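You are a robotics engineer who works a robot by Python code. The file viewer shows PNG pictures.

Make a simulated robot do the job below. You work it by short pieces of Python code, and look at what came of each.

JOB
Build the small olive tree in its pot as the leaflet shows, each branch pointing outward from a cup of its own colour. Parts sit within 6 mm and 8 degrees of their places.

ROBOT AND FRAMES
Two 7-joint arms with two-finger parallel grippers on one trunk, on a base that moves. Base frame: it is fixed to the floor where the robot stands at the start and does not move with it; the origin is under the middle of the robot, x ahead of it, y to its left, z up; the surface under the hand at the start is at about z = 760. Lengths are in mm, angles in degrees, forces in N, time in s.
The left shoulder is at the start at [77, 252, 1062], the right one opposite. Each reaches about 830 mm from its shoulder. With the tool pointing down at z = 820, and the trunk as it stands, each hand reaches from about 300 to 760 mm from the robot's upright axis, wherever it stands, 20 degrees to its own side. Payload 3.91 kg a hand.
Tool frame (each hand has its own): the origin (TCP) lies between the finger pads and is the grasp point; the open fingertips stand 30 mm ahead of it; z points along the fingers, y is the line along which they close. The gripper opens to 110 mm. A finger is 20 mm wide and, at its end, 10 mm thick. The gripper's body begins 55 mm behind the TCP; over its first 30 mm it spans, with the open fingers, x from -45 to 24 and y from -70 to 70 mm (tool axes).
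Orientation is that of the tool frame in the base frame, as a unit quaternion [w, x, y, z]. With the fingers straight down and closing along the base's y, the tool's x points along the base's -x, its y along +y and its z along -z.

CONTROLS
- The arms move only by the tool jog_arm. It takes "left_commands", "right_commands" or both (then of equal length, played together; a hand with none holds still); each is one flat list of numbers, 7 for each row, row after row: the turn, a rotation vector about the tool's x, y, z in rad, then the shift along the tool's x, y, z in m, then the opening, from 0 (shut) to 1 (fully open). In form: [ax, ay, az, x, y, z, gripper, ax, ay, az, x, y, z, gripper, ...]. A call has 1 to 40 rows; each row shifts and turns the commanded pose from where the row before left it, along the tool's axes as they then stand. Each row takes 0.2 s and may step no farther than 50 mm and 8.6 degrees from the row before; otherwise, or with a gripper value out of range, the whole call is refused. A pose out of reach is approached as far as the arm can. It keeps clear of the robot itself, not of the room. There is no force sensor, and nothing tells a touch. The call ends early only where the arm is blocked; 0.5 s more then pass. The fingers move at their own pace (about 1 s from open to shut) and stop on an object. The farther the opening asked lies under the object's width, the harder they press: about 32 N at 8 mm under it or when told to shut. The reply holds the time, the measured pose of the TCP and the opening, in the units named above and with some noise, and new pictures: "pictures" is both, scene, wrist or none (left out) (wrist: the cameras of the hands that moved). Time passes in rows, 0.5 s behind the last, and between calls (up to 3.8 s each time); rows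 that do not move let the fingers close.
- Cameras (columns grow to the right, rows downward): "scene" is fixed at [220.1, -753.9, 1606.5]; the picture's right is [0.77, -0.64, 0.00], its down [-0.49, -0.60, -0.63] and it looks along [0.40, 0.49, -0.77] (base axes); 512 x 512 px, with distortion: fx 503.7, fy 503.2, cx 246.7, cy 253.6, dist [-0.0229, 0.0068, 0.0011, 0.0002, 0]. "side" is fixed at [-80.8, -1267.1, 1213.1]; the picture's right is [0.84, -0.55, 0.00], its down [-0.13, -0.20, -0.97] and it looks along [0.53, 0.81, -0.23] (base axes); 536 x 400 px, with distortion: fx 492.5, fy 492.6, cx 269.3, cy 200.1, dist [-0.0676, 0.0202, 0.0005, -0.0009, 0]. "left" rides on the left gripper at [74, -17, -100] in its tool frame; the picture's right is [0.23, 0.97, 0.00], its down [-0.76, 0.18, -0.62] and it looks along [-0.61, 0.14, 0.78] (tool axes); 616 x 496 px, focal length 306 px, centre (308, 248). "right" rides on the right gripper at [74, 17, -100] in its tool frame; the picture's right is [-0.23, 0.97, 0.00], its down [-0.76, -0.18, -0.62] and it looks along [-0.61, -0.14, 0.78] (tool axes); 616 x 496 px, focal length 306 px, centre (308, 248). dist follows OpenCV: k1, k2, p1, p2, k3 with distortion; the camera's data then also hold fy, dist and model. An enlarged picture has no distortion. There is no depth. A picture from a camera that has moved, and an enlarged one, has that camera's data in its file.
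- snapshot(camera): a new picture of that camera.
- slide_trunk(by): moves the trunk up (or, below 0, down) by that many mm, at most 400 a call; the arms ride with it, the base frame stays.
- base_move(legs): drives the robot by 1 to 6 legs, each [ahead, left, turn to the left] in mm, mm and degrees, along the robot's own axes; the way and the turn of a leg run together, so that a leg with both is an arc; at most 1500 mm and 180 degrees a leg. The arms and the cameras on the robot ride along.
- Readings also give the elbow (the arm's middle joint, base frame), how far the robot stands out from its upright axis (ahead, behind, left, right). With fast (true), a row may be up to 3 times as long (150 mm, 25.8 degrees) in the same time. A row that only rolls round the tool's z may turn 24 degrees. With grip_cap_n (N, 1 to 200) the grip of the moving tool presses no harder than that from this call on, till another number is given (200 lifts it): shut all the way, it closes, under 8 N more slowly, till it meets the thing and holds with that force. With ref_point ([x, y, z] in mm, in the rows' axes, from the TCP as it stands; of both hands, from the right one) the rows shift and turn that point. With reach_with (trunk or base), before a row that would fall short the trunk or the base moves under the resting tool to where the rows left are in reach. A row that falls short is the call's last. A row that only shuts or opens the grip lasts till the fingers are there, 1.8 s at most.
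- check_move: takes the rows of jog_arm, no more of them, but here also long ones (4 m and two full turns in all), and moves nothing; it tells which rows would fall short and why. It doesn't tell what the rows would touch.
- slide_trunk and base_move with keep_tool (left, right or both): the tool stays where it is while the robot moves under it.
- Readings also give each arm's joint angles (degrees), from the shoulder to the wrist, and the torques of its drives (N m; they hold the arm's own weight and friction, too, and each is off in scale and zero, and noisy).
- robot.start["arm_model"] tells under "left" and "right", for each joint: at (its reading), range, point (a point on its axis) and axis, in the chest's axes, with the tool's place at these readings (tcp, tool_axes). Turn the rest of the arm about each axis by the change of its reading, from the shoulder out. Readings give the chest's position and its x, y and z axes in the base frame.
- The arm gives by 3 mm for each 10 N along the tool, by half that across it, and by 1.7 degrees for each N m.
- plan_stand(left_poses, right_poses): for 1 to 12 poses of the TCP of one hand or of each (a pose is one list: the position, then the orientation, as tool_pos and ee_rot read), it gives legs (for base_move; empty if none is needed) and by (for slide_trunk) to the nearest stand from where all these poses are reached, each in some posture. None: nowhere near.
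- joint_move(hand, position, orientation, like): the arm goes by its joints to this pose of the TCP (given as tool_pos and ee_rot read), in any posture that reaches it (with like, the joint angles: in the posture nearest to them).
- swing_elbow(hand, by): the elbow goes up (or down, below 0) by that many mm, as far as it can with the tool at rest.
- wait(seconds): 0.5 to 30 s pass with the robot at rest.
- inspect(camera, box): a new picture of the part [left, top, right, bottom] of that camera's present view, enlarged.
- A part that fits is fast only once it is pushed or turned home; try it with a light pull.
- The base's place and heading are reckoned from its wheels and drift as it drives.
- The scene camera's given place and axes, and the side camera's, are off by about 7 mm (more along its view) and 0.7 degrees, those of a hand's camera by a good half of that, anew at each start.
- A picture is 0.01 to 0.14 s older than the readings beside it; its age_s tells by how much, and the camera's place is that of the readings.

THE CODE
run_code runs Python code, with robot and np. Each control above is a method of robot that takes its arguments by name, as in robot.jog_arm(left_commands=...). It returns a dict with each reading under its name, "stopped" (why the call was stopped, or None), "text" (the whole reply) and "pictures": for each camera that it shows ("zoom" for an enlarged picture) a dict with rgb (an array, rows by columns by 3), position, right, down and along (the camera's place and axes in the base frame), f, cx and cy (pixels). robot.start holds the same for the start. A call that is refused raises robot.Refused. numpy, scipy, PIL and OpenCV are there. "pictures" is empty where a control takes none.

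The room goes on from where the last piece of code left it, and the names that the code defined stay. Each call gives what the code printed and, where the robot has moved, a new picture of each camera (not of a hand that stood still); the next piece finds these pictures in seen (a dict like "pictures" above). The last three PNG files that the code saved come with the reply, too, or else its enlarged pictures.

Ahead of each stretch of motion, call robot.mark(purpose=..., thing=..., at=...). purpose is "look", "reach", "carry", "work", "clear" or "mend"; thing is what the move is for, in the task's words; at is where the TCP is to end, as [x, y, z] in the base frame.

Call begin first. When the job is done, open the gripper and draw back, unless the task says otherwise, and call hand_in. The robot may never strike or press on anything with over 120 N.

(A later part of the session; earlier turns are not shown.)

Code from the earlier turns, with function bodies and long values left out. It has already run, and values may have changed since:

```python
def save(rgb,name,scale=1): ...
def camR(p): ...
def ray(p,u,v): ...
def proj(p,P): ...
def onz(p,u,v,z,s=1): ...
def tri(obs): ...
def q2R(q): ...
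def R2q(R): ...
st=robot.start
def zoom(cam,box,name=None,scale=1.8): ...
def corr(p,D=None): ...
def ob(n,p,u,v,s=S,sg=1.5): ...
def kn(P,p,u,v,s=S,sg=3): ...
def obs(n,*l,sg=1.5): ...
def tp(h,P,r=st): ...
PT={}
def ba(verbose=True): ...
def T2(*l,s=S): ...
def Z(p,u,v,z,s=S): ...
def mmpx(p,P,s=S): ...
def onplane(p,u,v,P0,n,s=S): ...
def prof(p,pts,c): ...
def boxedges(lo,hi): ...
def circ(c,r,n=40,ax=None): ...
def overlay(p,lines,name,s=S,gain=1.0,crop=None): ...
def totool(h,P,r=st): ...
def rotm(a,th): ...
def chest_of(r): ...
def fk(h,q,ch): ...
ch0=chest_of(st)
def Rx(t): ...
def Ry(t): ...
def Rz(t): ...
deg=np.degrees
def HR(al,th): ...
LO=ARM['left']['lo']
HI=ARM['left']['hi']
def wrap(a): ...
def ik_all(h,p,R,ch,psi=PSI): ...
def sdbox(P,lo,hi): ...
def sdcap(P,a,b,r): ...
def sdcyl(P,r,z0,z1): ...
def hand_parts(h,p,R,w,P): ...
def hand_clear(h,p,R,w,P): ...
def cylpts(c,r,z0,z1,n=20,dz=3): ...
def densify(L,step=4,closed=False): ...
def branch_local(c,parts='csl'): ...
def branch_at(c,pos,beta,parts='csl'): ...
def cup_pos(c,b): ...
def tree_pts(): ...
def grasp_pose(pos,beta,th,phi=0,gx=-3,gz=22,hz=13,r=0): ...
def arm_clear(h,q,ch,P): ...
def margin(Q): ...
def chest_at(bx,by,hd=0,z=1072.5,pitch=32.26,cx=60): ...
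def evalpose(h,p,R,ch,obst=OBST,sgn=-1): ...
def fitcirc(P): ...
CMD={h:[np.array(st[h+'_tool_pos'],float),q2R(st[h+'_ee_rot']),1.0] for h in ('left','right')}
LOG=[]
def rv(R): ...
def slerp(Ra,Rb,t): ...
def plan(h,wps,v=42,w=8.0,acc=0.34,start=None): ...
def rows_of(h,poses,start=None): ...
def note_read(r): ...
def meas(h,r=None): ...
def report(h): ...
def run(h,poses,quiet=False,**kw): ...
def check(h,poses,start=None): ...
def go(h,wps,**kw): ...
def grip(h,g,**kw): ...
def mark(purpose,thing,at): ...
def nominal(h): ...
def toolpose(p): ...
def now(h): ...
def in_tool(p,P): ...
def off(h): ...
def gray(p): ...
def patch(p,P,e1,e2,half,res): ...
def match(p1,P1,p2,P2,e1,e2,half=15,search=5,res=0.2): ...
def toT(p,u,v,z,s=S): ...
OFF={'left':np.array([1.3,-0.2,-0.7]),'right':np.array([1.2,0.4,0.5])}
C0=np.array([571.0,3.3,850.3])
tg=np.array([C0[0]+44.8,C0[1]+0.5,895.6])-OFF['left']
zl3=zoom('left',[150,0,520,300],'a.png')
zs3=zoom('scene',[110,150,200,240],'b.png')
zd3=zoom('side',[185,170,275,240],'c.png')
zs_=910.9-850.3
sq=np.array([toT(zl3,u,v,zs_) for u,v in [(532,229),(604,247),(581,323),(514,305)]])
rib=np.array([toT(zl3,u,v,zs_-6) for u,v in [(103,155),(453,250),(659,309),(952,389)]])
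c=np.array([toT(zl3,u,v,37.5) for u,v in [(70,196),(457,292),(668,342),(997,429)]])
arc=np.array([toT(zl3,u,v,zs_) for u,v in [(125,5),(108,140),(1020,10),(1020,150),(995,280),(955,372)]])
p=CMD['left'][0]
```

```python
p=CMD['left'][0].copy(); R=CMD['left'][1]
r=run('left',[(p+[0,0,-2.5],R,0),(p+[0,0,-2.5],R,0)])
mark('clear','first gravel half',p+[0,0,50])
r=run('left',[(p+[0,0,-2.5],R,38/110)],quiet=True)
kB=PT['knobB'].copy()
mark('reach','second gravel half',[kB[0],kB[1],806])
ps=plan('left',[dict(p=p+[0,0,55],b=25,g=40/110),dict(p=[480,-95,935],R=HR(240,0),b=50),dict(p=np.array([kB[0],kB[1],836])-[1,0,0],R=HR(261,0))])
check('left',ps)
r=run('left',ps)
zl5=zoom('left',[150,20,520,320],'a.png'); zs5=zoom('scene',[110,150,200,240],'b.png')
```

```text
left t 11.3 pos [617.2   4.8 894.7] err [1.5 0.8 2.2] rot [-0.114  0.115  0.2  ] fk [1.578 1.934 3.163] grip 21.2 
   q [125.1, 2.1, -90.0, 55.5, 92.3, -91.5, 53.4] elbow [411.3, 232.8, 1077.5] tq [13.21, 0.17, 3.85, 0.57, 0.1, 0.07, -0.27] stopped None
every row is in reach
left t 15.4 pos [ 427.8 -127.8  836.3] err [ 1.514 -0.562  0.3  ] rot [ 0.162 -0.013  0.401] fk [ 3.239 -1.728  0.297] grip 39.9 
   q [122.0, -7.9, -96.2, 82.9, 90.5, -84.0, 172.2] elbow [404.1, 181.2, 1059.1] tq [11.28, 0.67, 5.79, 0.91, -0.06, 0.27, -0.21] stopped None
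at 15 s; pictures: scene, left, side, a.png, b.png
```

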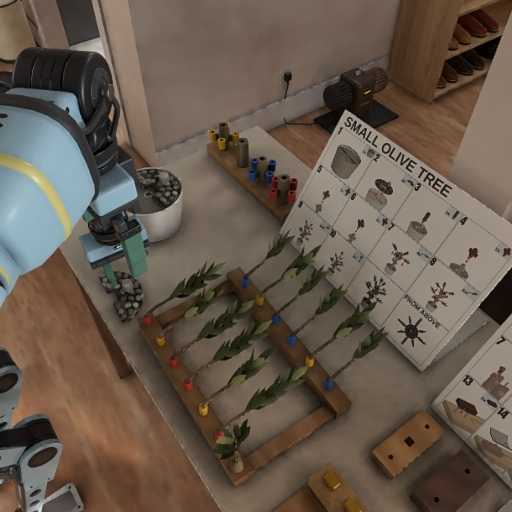

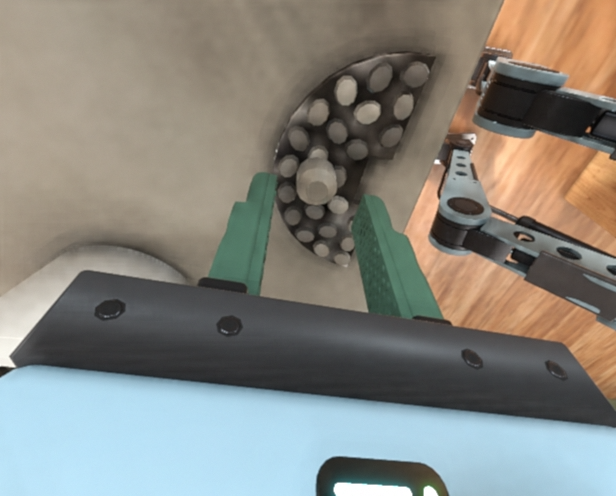

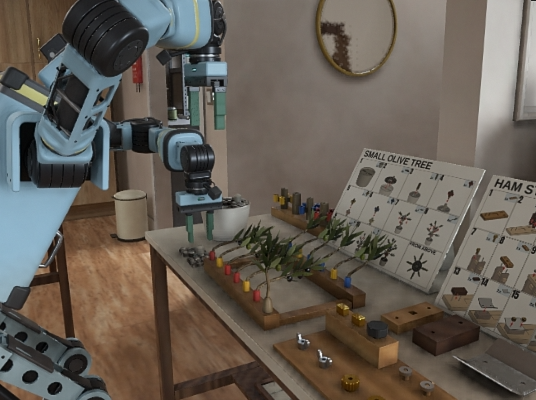

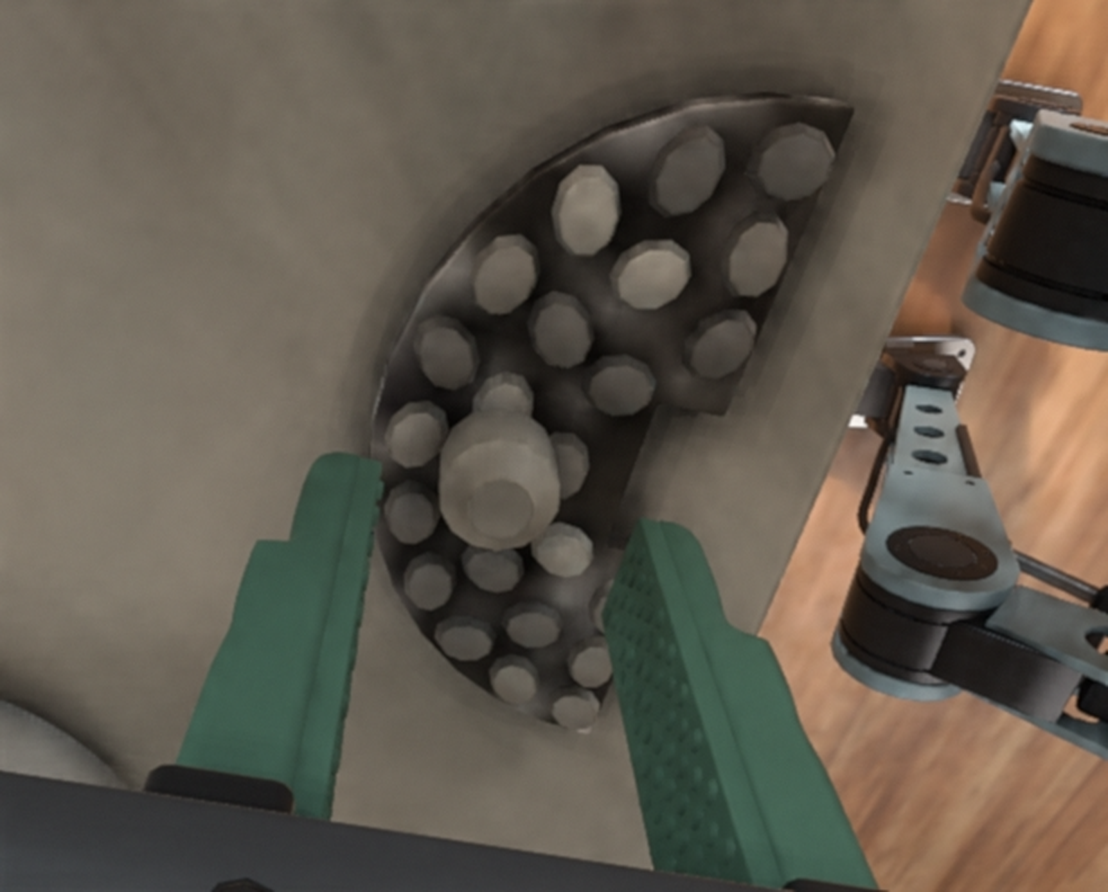

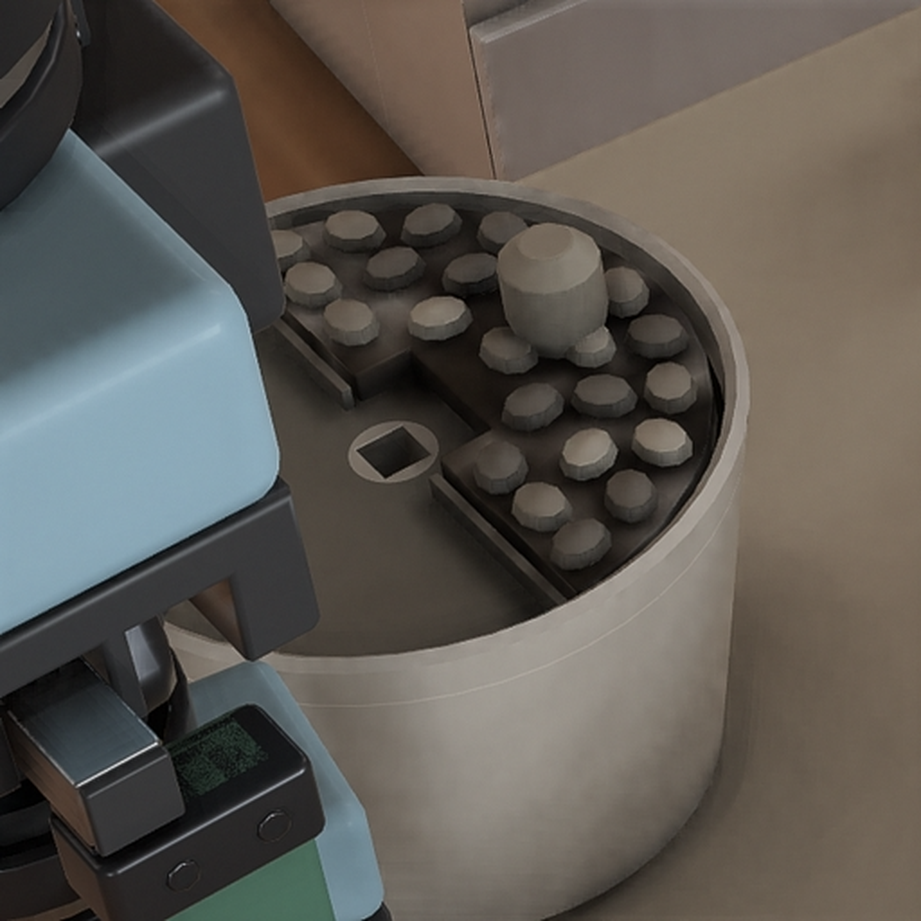

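```python
k=toT(zl5,499,508,836.3-793.2); print(k)
p,R=CMD['left'][0].copy(),CMD['left'][1]
tg=p+R@np.array([k[0],k[1],0])+[0,0,-30.2]
ps=plan('left',[dict(p=tg,R=HR(258,0),g=34/110)])
r=run('left',ps+[(ps[-1][0],ps[-1][1],0)])
zl6=zoom('left',[150,20,520,320],'a.png')
```

```text
[-0.301  0.444 43.1  ]
left t 17.1 pos [ 427.2 -126.7  806. ] err [1.306 0.171 0.2  ] rot [ 0.233 -0.106  0.071] fk [ 2.566 -0.384  0.106] grip 20.1 
   q [119.0, -8.0, -98.3, 82.4, 87.9, -82.1, 168.9] elbow [399.2, 174.4, 1039.2] tq [11.95, 0.01, 6.14, 1.61, -0.04, 0.23, -0.21] stopped None
at 17 s; pictures: scene, left, side, a.png
```

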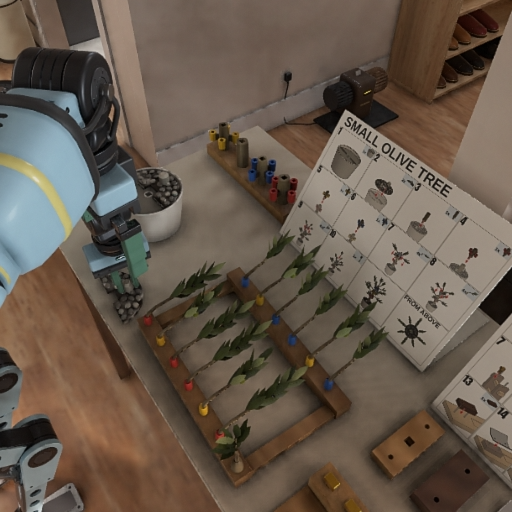

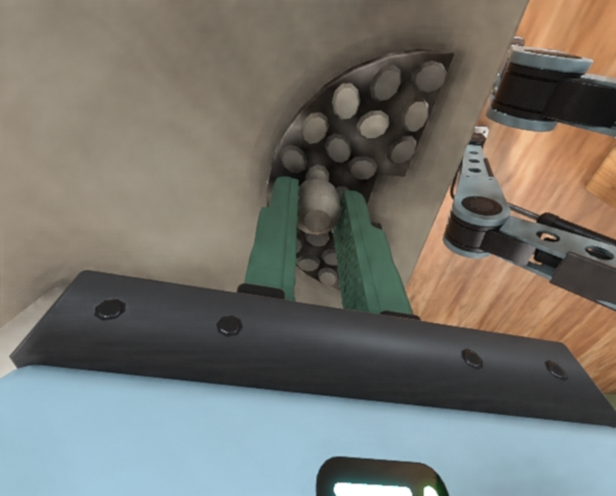

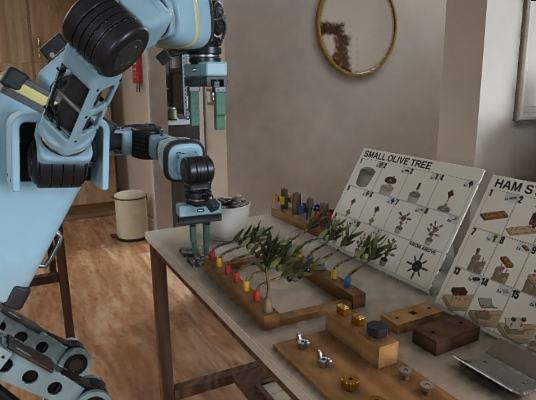

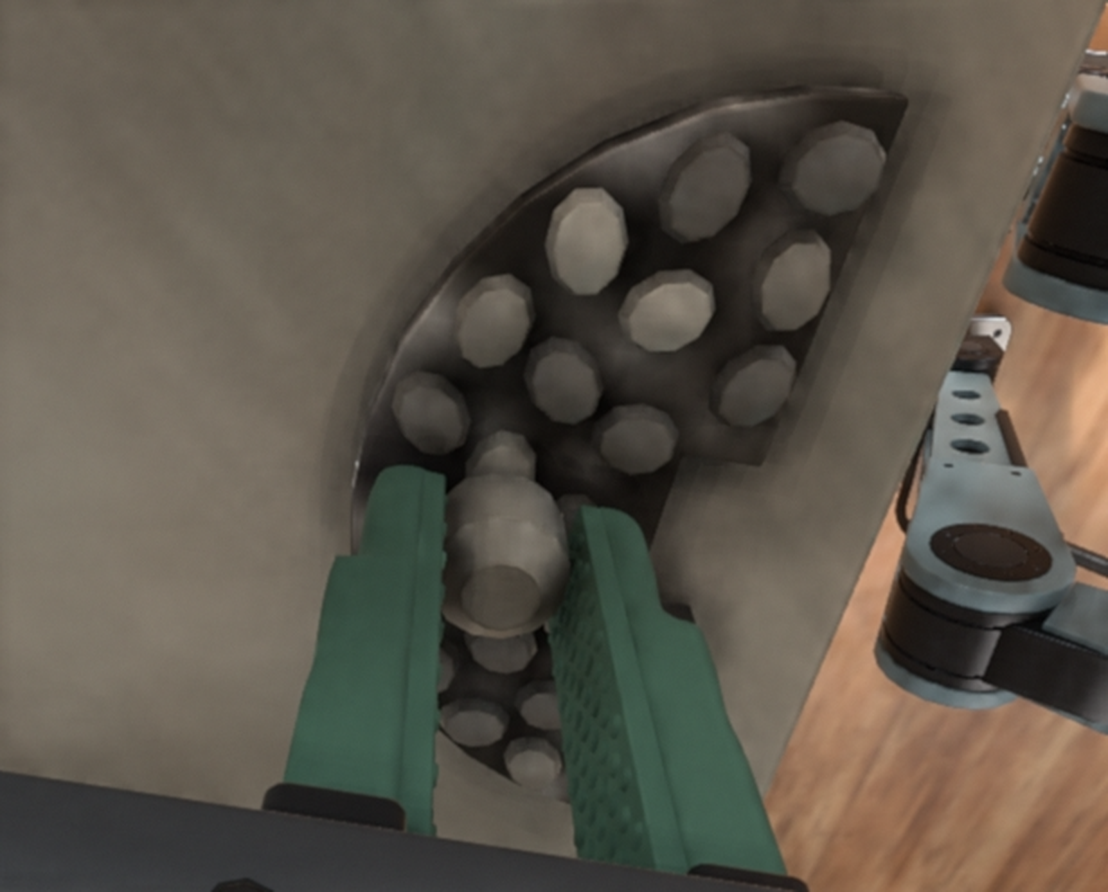

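```python
k=toT(zl6,499,596,806-793.2); e=np.array([toT(zl6,u,v,37.5) for u,v in [(908,99),(763,464)]]); print(k,e)
d=e[0]-e[1]; ang=deg(np.arctan2(d[1],d[0])); print('edge angle in tool',ang)
# tool->base yaw: tool z points down, so a tool-frame angle a is base angle alpha-a
al_now=258.07; edge=al_now-ang; print('edge base',edge)
al=al_now+(90.17-edge); print('alpha',al)
Rt=HR(al,0); knob_t=C0[:2]+np.array([-43.1,-0.1])
tg=np.r_[knob_t,895.8]-Rt@np.array([k[0],k[1],0])-[1.0,0.5,0]
p=CMD['left'][0].copy()
mark('carry','second gravel half',tg)
ps=plan('left',[dict(p=p+[0,0,55],b=25),dict(p=p+[10,25,135],R=HR(195,0),b=40),dict(p=tg+[-8,-8,62],R=HR(al+12,0),b=25),dict(p=tg+[0,0,38],R=Rt,b=10),dict(p=tg+[0,0,14])],w=8.4)
check('left',ps); print(len(ps))
r=run('left',ps)
zl7=zoom('left',[180,0,550,300],'a.png'); zd7=zoom('side',[185,170,275,240],'b.png')
```

```text
[ 1.268 -0.737 12.8  ] [[69.726 35.764 37.5  ]
 [19.66  38.75  37.5  ]]
edge angle in tool -3.4129104651178332
edge base 261.4829104651178
alpha 86.7570895348822
every row is in reach
26
left t 22.6 pos [530.    0.8 908.6] err [ 2.436 -0.593 -1.2  ] rot [ 0.241 -0.088  0.326] fk [ 1.85  -0.635 -0.671] grip 20.1 
   q [123.2, 10.6, -85.7, 83.3, 90.3, -94.8, -20.2] elbow [409.2, 284.5, 1071.4] tq [13.92, 0.83, 5.76, 1.35, 0.09, 0.1, -0.19] stopped None
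at 23 s; pictures: scene, left, side, a.png, b.png
```

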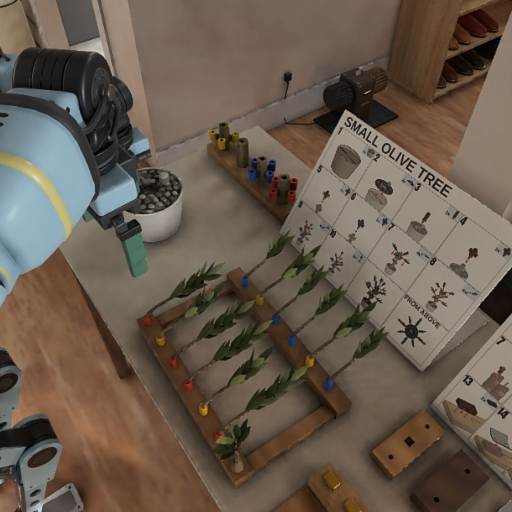

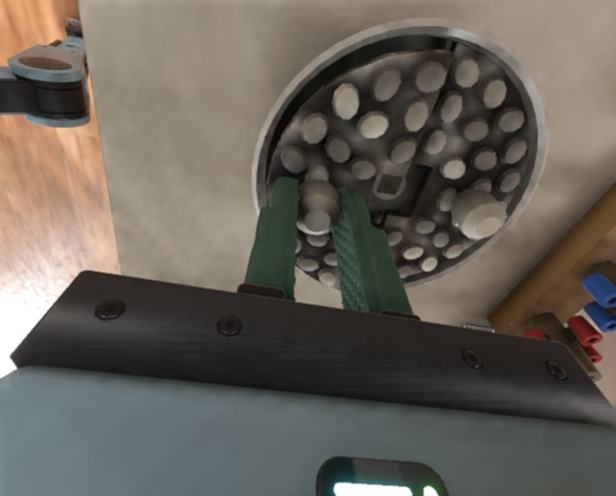

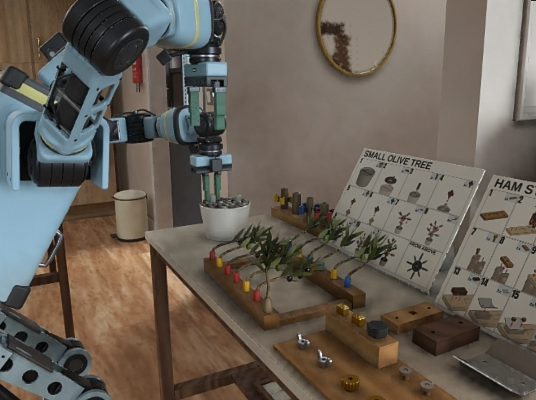

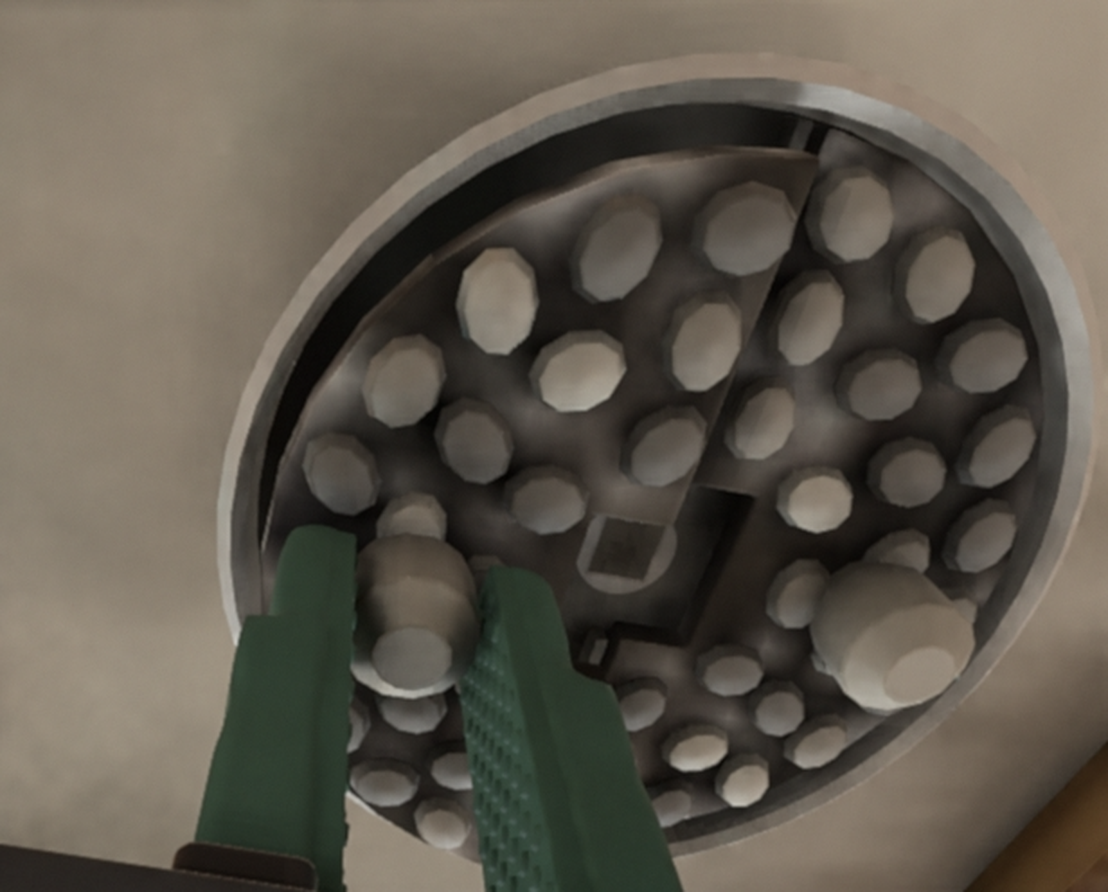

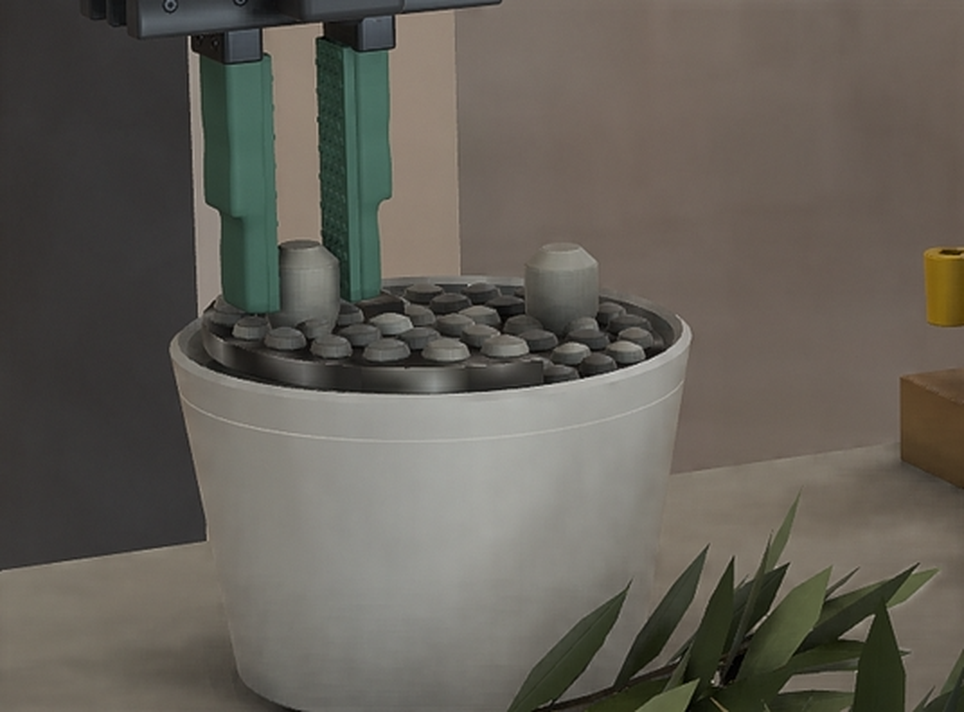

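```python
zs_=908.9-850.3
hole=toT(zl7,626,549,zs_); print('hole',hole)
rib=np.array([toT(zl7,u,v,zs_-6) for u,v in [(806,121),(596,651)]]); print('rib',rib,deg(np.arctan2(*(rib[0]-rib[1])[1::-1])))
e=np.array([toT(zl7,u,v,37.5) for u,v in [(818,160),(671,526)]]); print('edge',e,deg(np.arctan2(*(e[0]-e[1])[1::-1])))
u=(e[0]-e[1])/np.linalg.norm(e[0]-e[1]); n=np.array([-u[1],u[0],0]); mid=e[0]-67.0*u
print('hole rel mid: along',(hole-mid)@u,'normal',(hole-mid)@n,'rib normal',(rib-mid)@n)
print('side corner',onplane(zd7,542,362,np.array([0,-64.0,0]),np.array([0,1.,0])))
```

```text
hole [ 4.877 41.522 58.6  ]
rib [[ 73.186  38.17   52.6  ]
 [-14.412  41.901  52.6  ]] -2.4386705440222687
edge [[69.55  35.764 37.5  ]
 [19.146 38.513 37.5  ]] -3.122359213540624
hole rel mid: along 2.1090458041657176 normal 2.2272879815430926 rib normal [2.601 1.554]
side corner [571.802 -64.    867.867]
at 23 s; pictures: none, as the robot has not moved
```

```python
p=CMD['left'][0].copy(); R=HR(al-0.5,0)
r=go('left',[dict(p=p+[-0.2,1.8,-2],R=R,b=1.5),dict(p=p+[-0.2,1.8,-15.5])],v=10)
zl8=zoom('left',[180,0,550,300],'a.png'); zd8=zoom('side',[185,170,275,240],'b.png')
```

```text
left t 23.8 pos [528.6   4.7 897. ] err [1.236 1.507 2.7  ] rot [ 0.162 -0.005  0.34 ] fk [1.648 0.247 2.573] grip 20.0 
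   q [121.9, 11.2, -86.1, 83.9, 89.3, -93.9, -20.7] elbow [408.0, 285.0, 1067.3] tq [11.7, 0.08, 4.75, 1.17, -0.07, 0.23, -0.27] stopped None
at 24 s; pictures: scene, left, side, a.png, b.png
```

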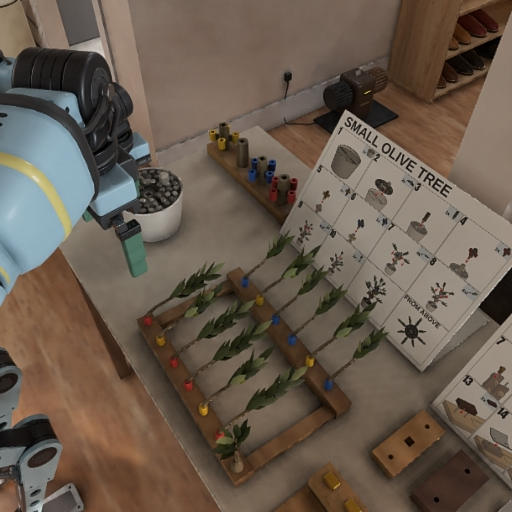

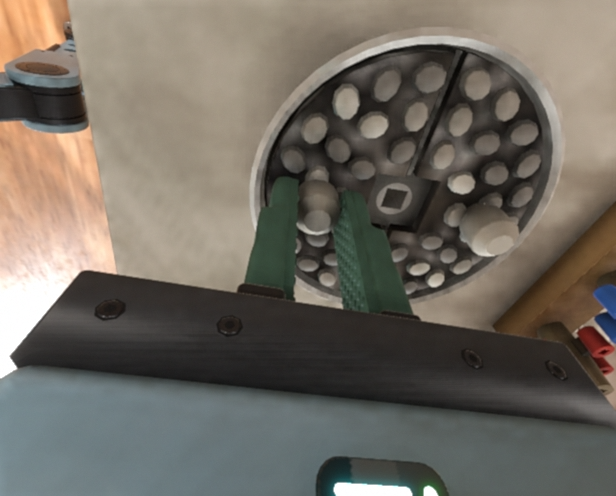

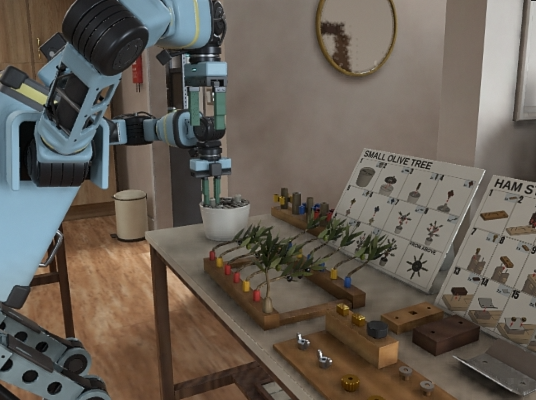

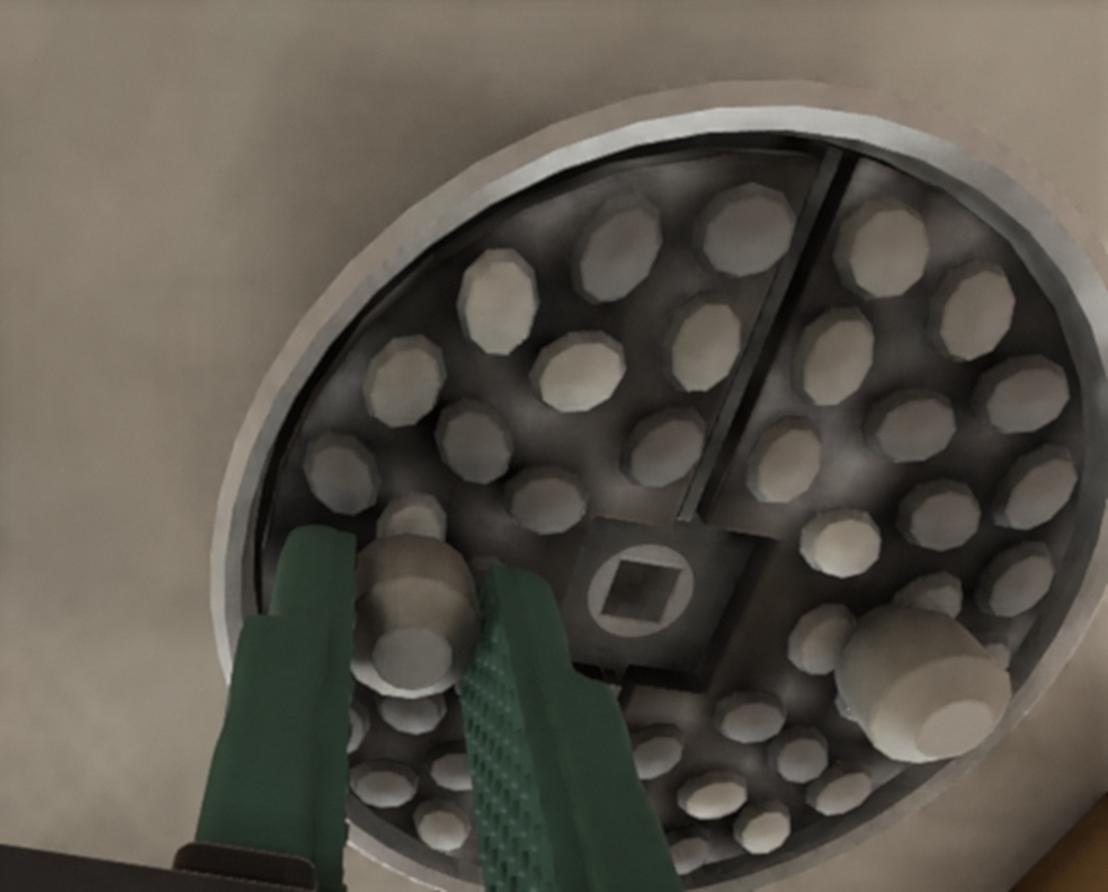

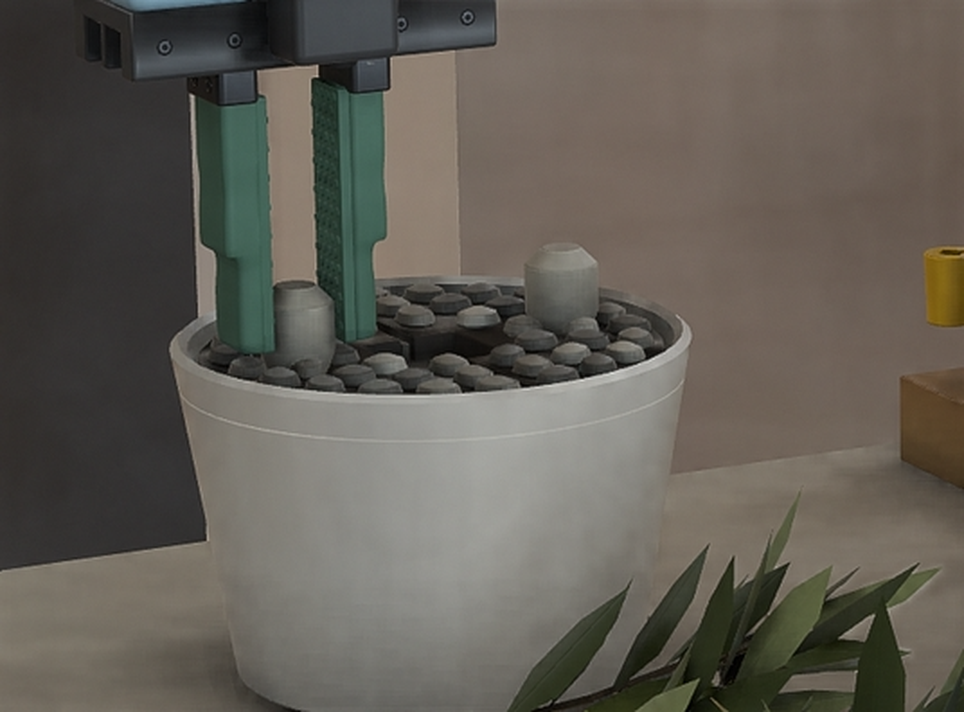

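```python
print('knob tops',onplane(zd8,301,286,np.array([0,3.3,0]),np.array([0,1.,0])),onplane(zd8,561,247,np.array([0,3.3,0]),np.array([0,1.,0])))
p=CMD['left'][0].copy(); R=CMD['left'][1]
mark('clear','second gravel half',p+[0,0,122])
r=run('left',[(p+[0,0,1],R,42/110)],quiet=True)
r=robot.slide_trunk(by=120); note_read(r); print(r['text'])
```

```text
knob tops [530.231   3.3   882.362] [615.509   3.3   882.935]
t: 26.5
left_tool_pos: [528.9, 2.4, 1013.4]
left_ee_rot: [-0.001, 0.728, 0.686, 0.001]
left_grip_width: 42.1
left_joint angles: [98.2, 6.0, -67.2, 76.5, 71.5, -107.1, -28.4]
left_joint torques: [13.27, -0.52, 5.02, 4.2, 0.2, 0.04, -0.22]
left_elbow: [374.2, 260.8, 1123.5]
right_tool_pos: [367.7, -319.0, 1268.1]
right_ee_rot: [-0.002, -0.001, 1.0, -0.001]
right_grip_width: 110.1
right_joint angles: [13.4, 134.2, 32.5, 108.1, 137.7, -92.4, 35.3]
right_joint torques: [9.24, 7.36, 6.14, -5.69, 0.1, 0.06, 0.12]
right_elbow: [108.0, -481.8, 1423.7]
trunk travel left (down, up): [-445.0, 69.0]
robot x, y, heading: [0.1, -2.5, -0.0]
stands out: [586.0, 280.0, 333.0, 561.0]
chest position: [31.3, -1.2, 1194.0]
chest axes: [[0.9314, 0.0001, -0.3641], [0.0, 1.0, 0.0001], [0.3641, -0.0001, 0.9314]]
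at 27 s; pictures: scene, right, left, side
```

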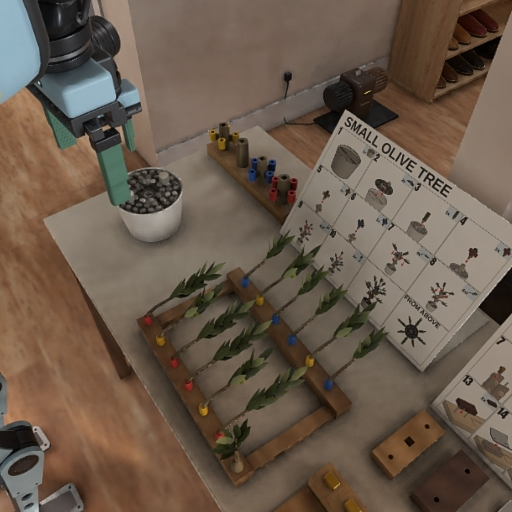

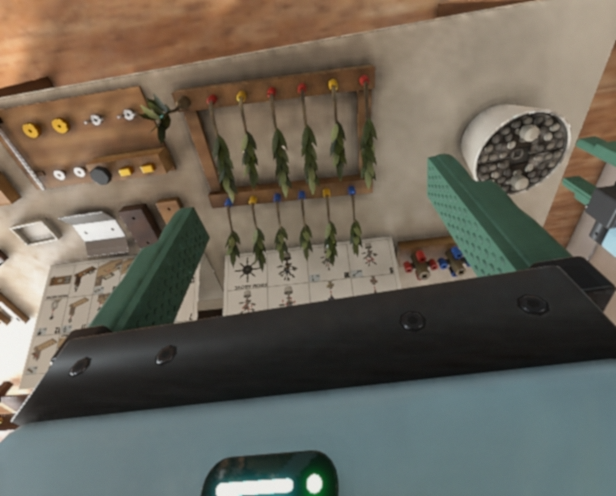

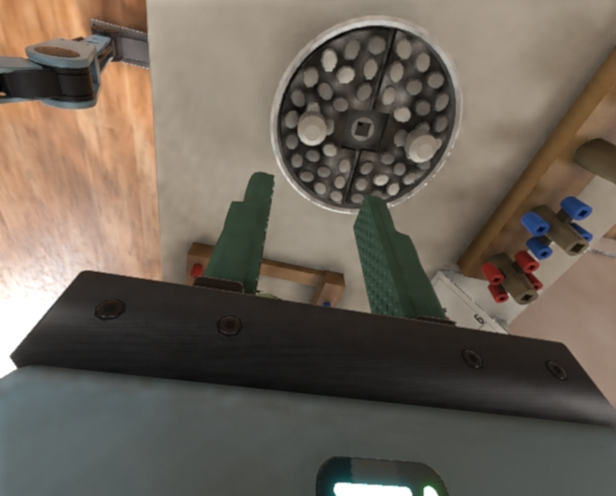

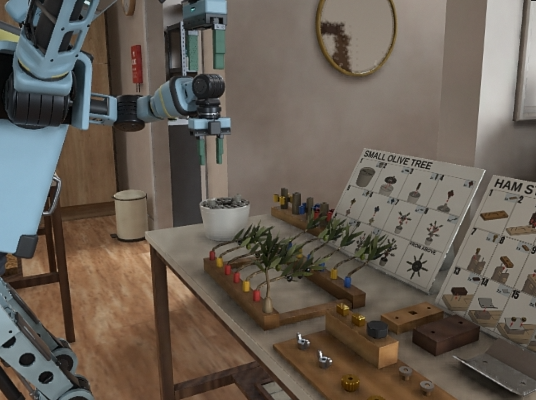

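```python
for h in CMD: CMD[h][0]=CMD[h][0]+[0,0,120]
report('left');report('right')
zl9=zoom('left',[265,10,475,220],'a.png'); zl10=zoom('left',[440,150,616,330],'b.png'); zr9=zoom('right',[380,90,590,290],'c.png')
def jac(h,q,ch):
    p,R,P,AX=fk(h,q,ch); return p,R,np.r_[np.cross(AX,p-P).T/1000,AX.T]
def simpath(h,q,poses,ch,wts=np.ones(7),sub=2,kn=0,qref=None):
    q=np.array(q,float); out=[]; errs=[]
    for p2,R2,_ in poses:
        for it in range(sub+2):
            p,R,J=jac(h,q,ch); e=np.r_[(p2-p)/1000,rv(R2@R.T)]
            if it<sub: e=e/(sub-it)
            W=1/np.array(wts,float)
            for _ in range(3):
                dq=deg(W*(J.T@np.linalg.solve((J*W)@J.T+1e-6*np.eye(6),e)))
                bad=((q+dq>HI)&(dq>0))|((q+dq<LO)&(dq<0))
                if not (bad&(W>1e-5)).any(): break
                W=np.where(bad,1e-6,W)
            q=np.clip(q+dq,LO,HI)
        p,R,_,_=fk(h,q,ch); out.append(q.copy()); errs.append((np.linalg.norm(p-p2),deg(np.linalg.norm(rv(R2@R.T)))))
    return np.array(out),np.array(errs)
LL=[dict(r=st,cmd={'left':[np.array(st['left_tool_pos']),q2R(st['left_ee_rot']),1]})]+LOG
for a,b in zip(LL[:-2],LL[1:-1]):
    qa,qb=a['r']['left_joint angles'],b['r']['left_joint angles']
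    if np.abs(np.array(qa)-qb).max()<3: continue
    pa,Ra,_,_=fk('left',qa,ch0); pb,Rb,_,_=fk('left',qb,ch0)
    ps=[(pa+(pb-pa)*t,slerp(Ra,Rb,t),0) for t in np.linspace(0,1,12)]
    Q,e=simpath('left',qa,ps,ch0); print(np.array(qb),'sim-real',(Q[-1]-qb).round(1))
```

```text
left t 26.5 pos [ 528.9    2.4 1013.4] err [ 1.536 -0.793 -1.9  ] rot [ 0.162 -0.005  0.34 ] fk [ 1.003 -1.706 -2.276] grip 42.1 
   q [98.2, 6.0, -67.2, 76.5, 71.5, -107.1, -28.4] elbow [374.2, 260.8, 1123.5] tq [13.27, -0.52, 5.02, 4.2, 0.2, 0.04, -0.22] stopped None
right t 26.5 pos [ 367.7 -319.  1268.1] err [ 0.9  0.2 -0.6] rot [-0.115  0.229  0.115] fk [ 2.344 -0.935 -0.715] grip 110.1 
   q [13.4, 134.2, 32.5, 108.1, 137.7, -92.4, 35.3] elbow [108.0, -481.8, 1423.7] tq [9.24, 7.36, 6.14, -5.69, 0.1, 0.06, 0.12] stopped None
[121.   22.3 -93.  109.4  88.  -87.1  79.6] sim-real [-12.   -0.7  13.3  -0.   -7.7 -11.9  -1.2]
[116.7  22.4 -95.7 108.4  82.9 -84.2  79. ] sim-real [ 0.5 -0.  -0.5  0.   0.3  0.5  0.1]
[126.7   2.3 -89.8  56.3  93.3 -92.6  54.9] sim-real [-0.5 -0.   1.  -0.  -0.9 -0.5  0. ]
[122.   -7.9 -96.2  82.9  90.5 -84.  172.2] sim-real [-2.3 -1.   2.4 -5.  -2.1 -2.3 -4.1]
[119.   -8.  -98.3  82.4  87.9 -82.1 168.9] sim-real [ 11.9  -3.1 -13.    0.   14.4  13.1  -1.2]
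[123.2  10.6 -85.7  83.3  90.3 -94.8 -20.2] sim-real [ 3.7  0.1 -5.   0.   4.1  3.9 -0.2]
at 27 s; pictures: a.png, b.png, c.png
```

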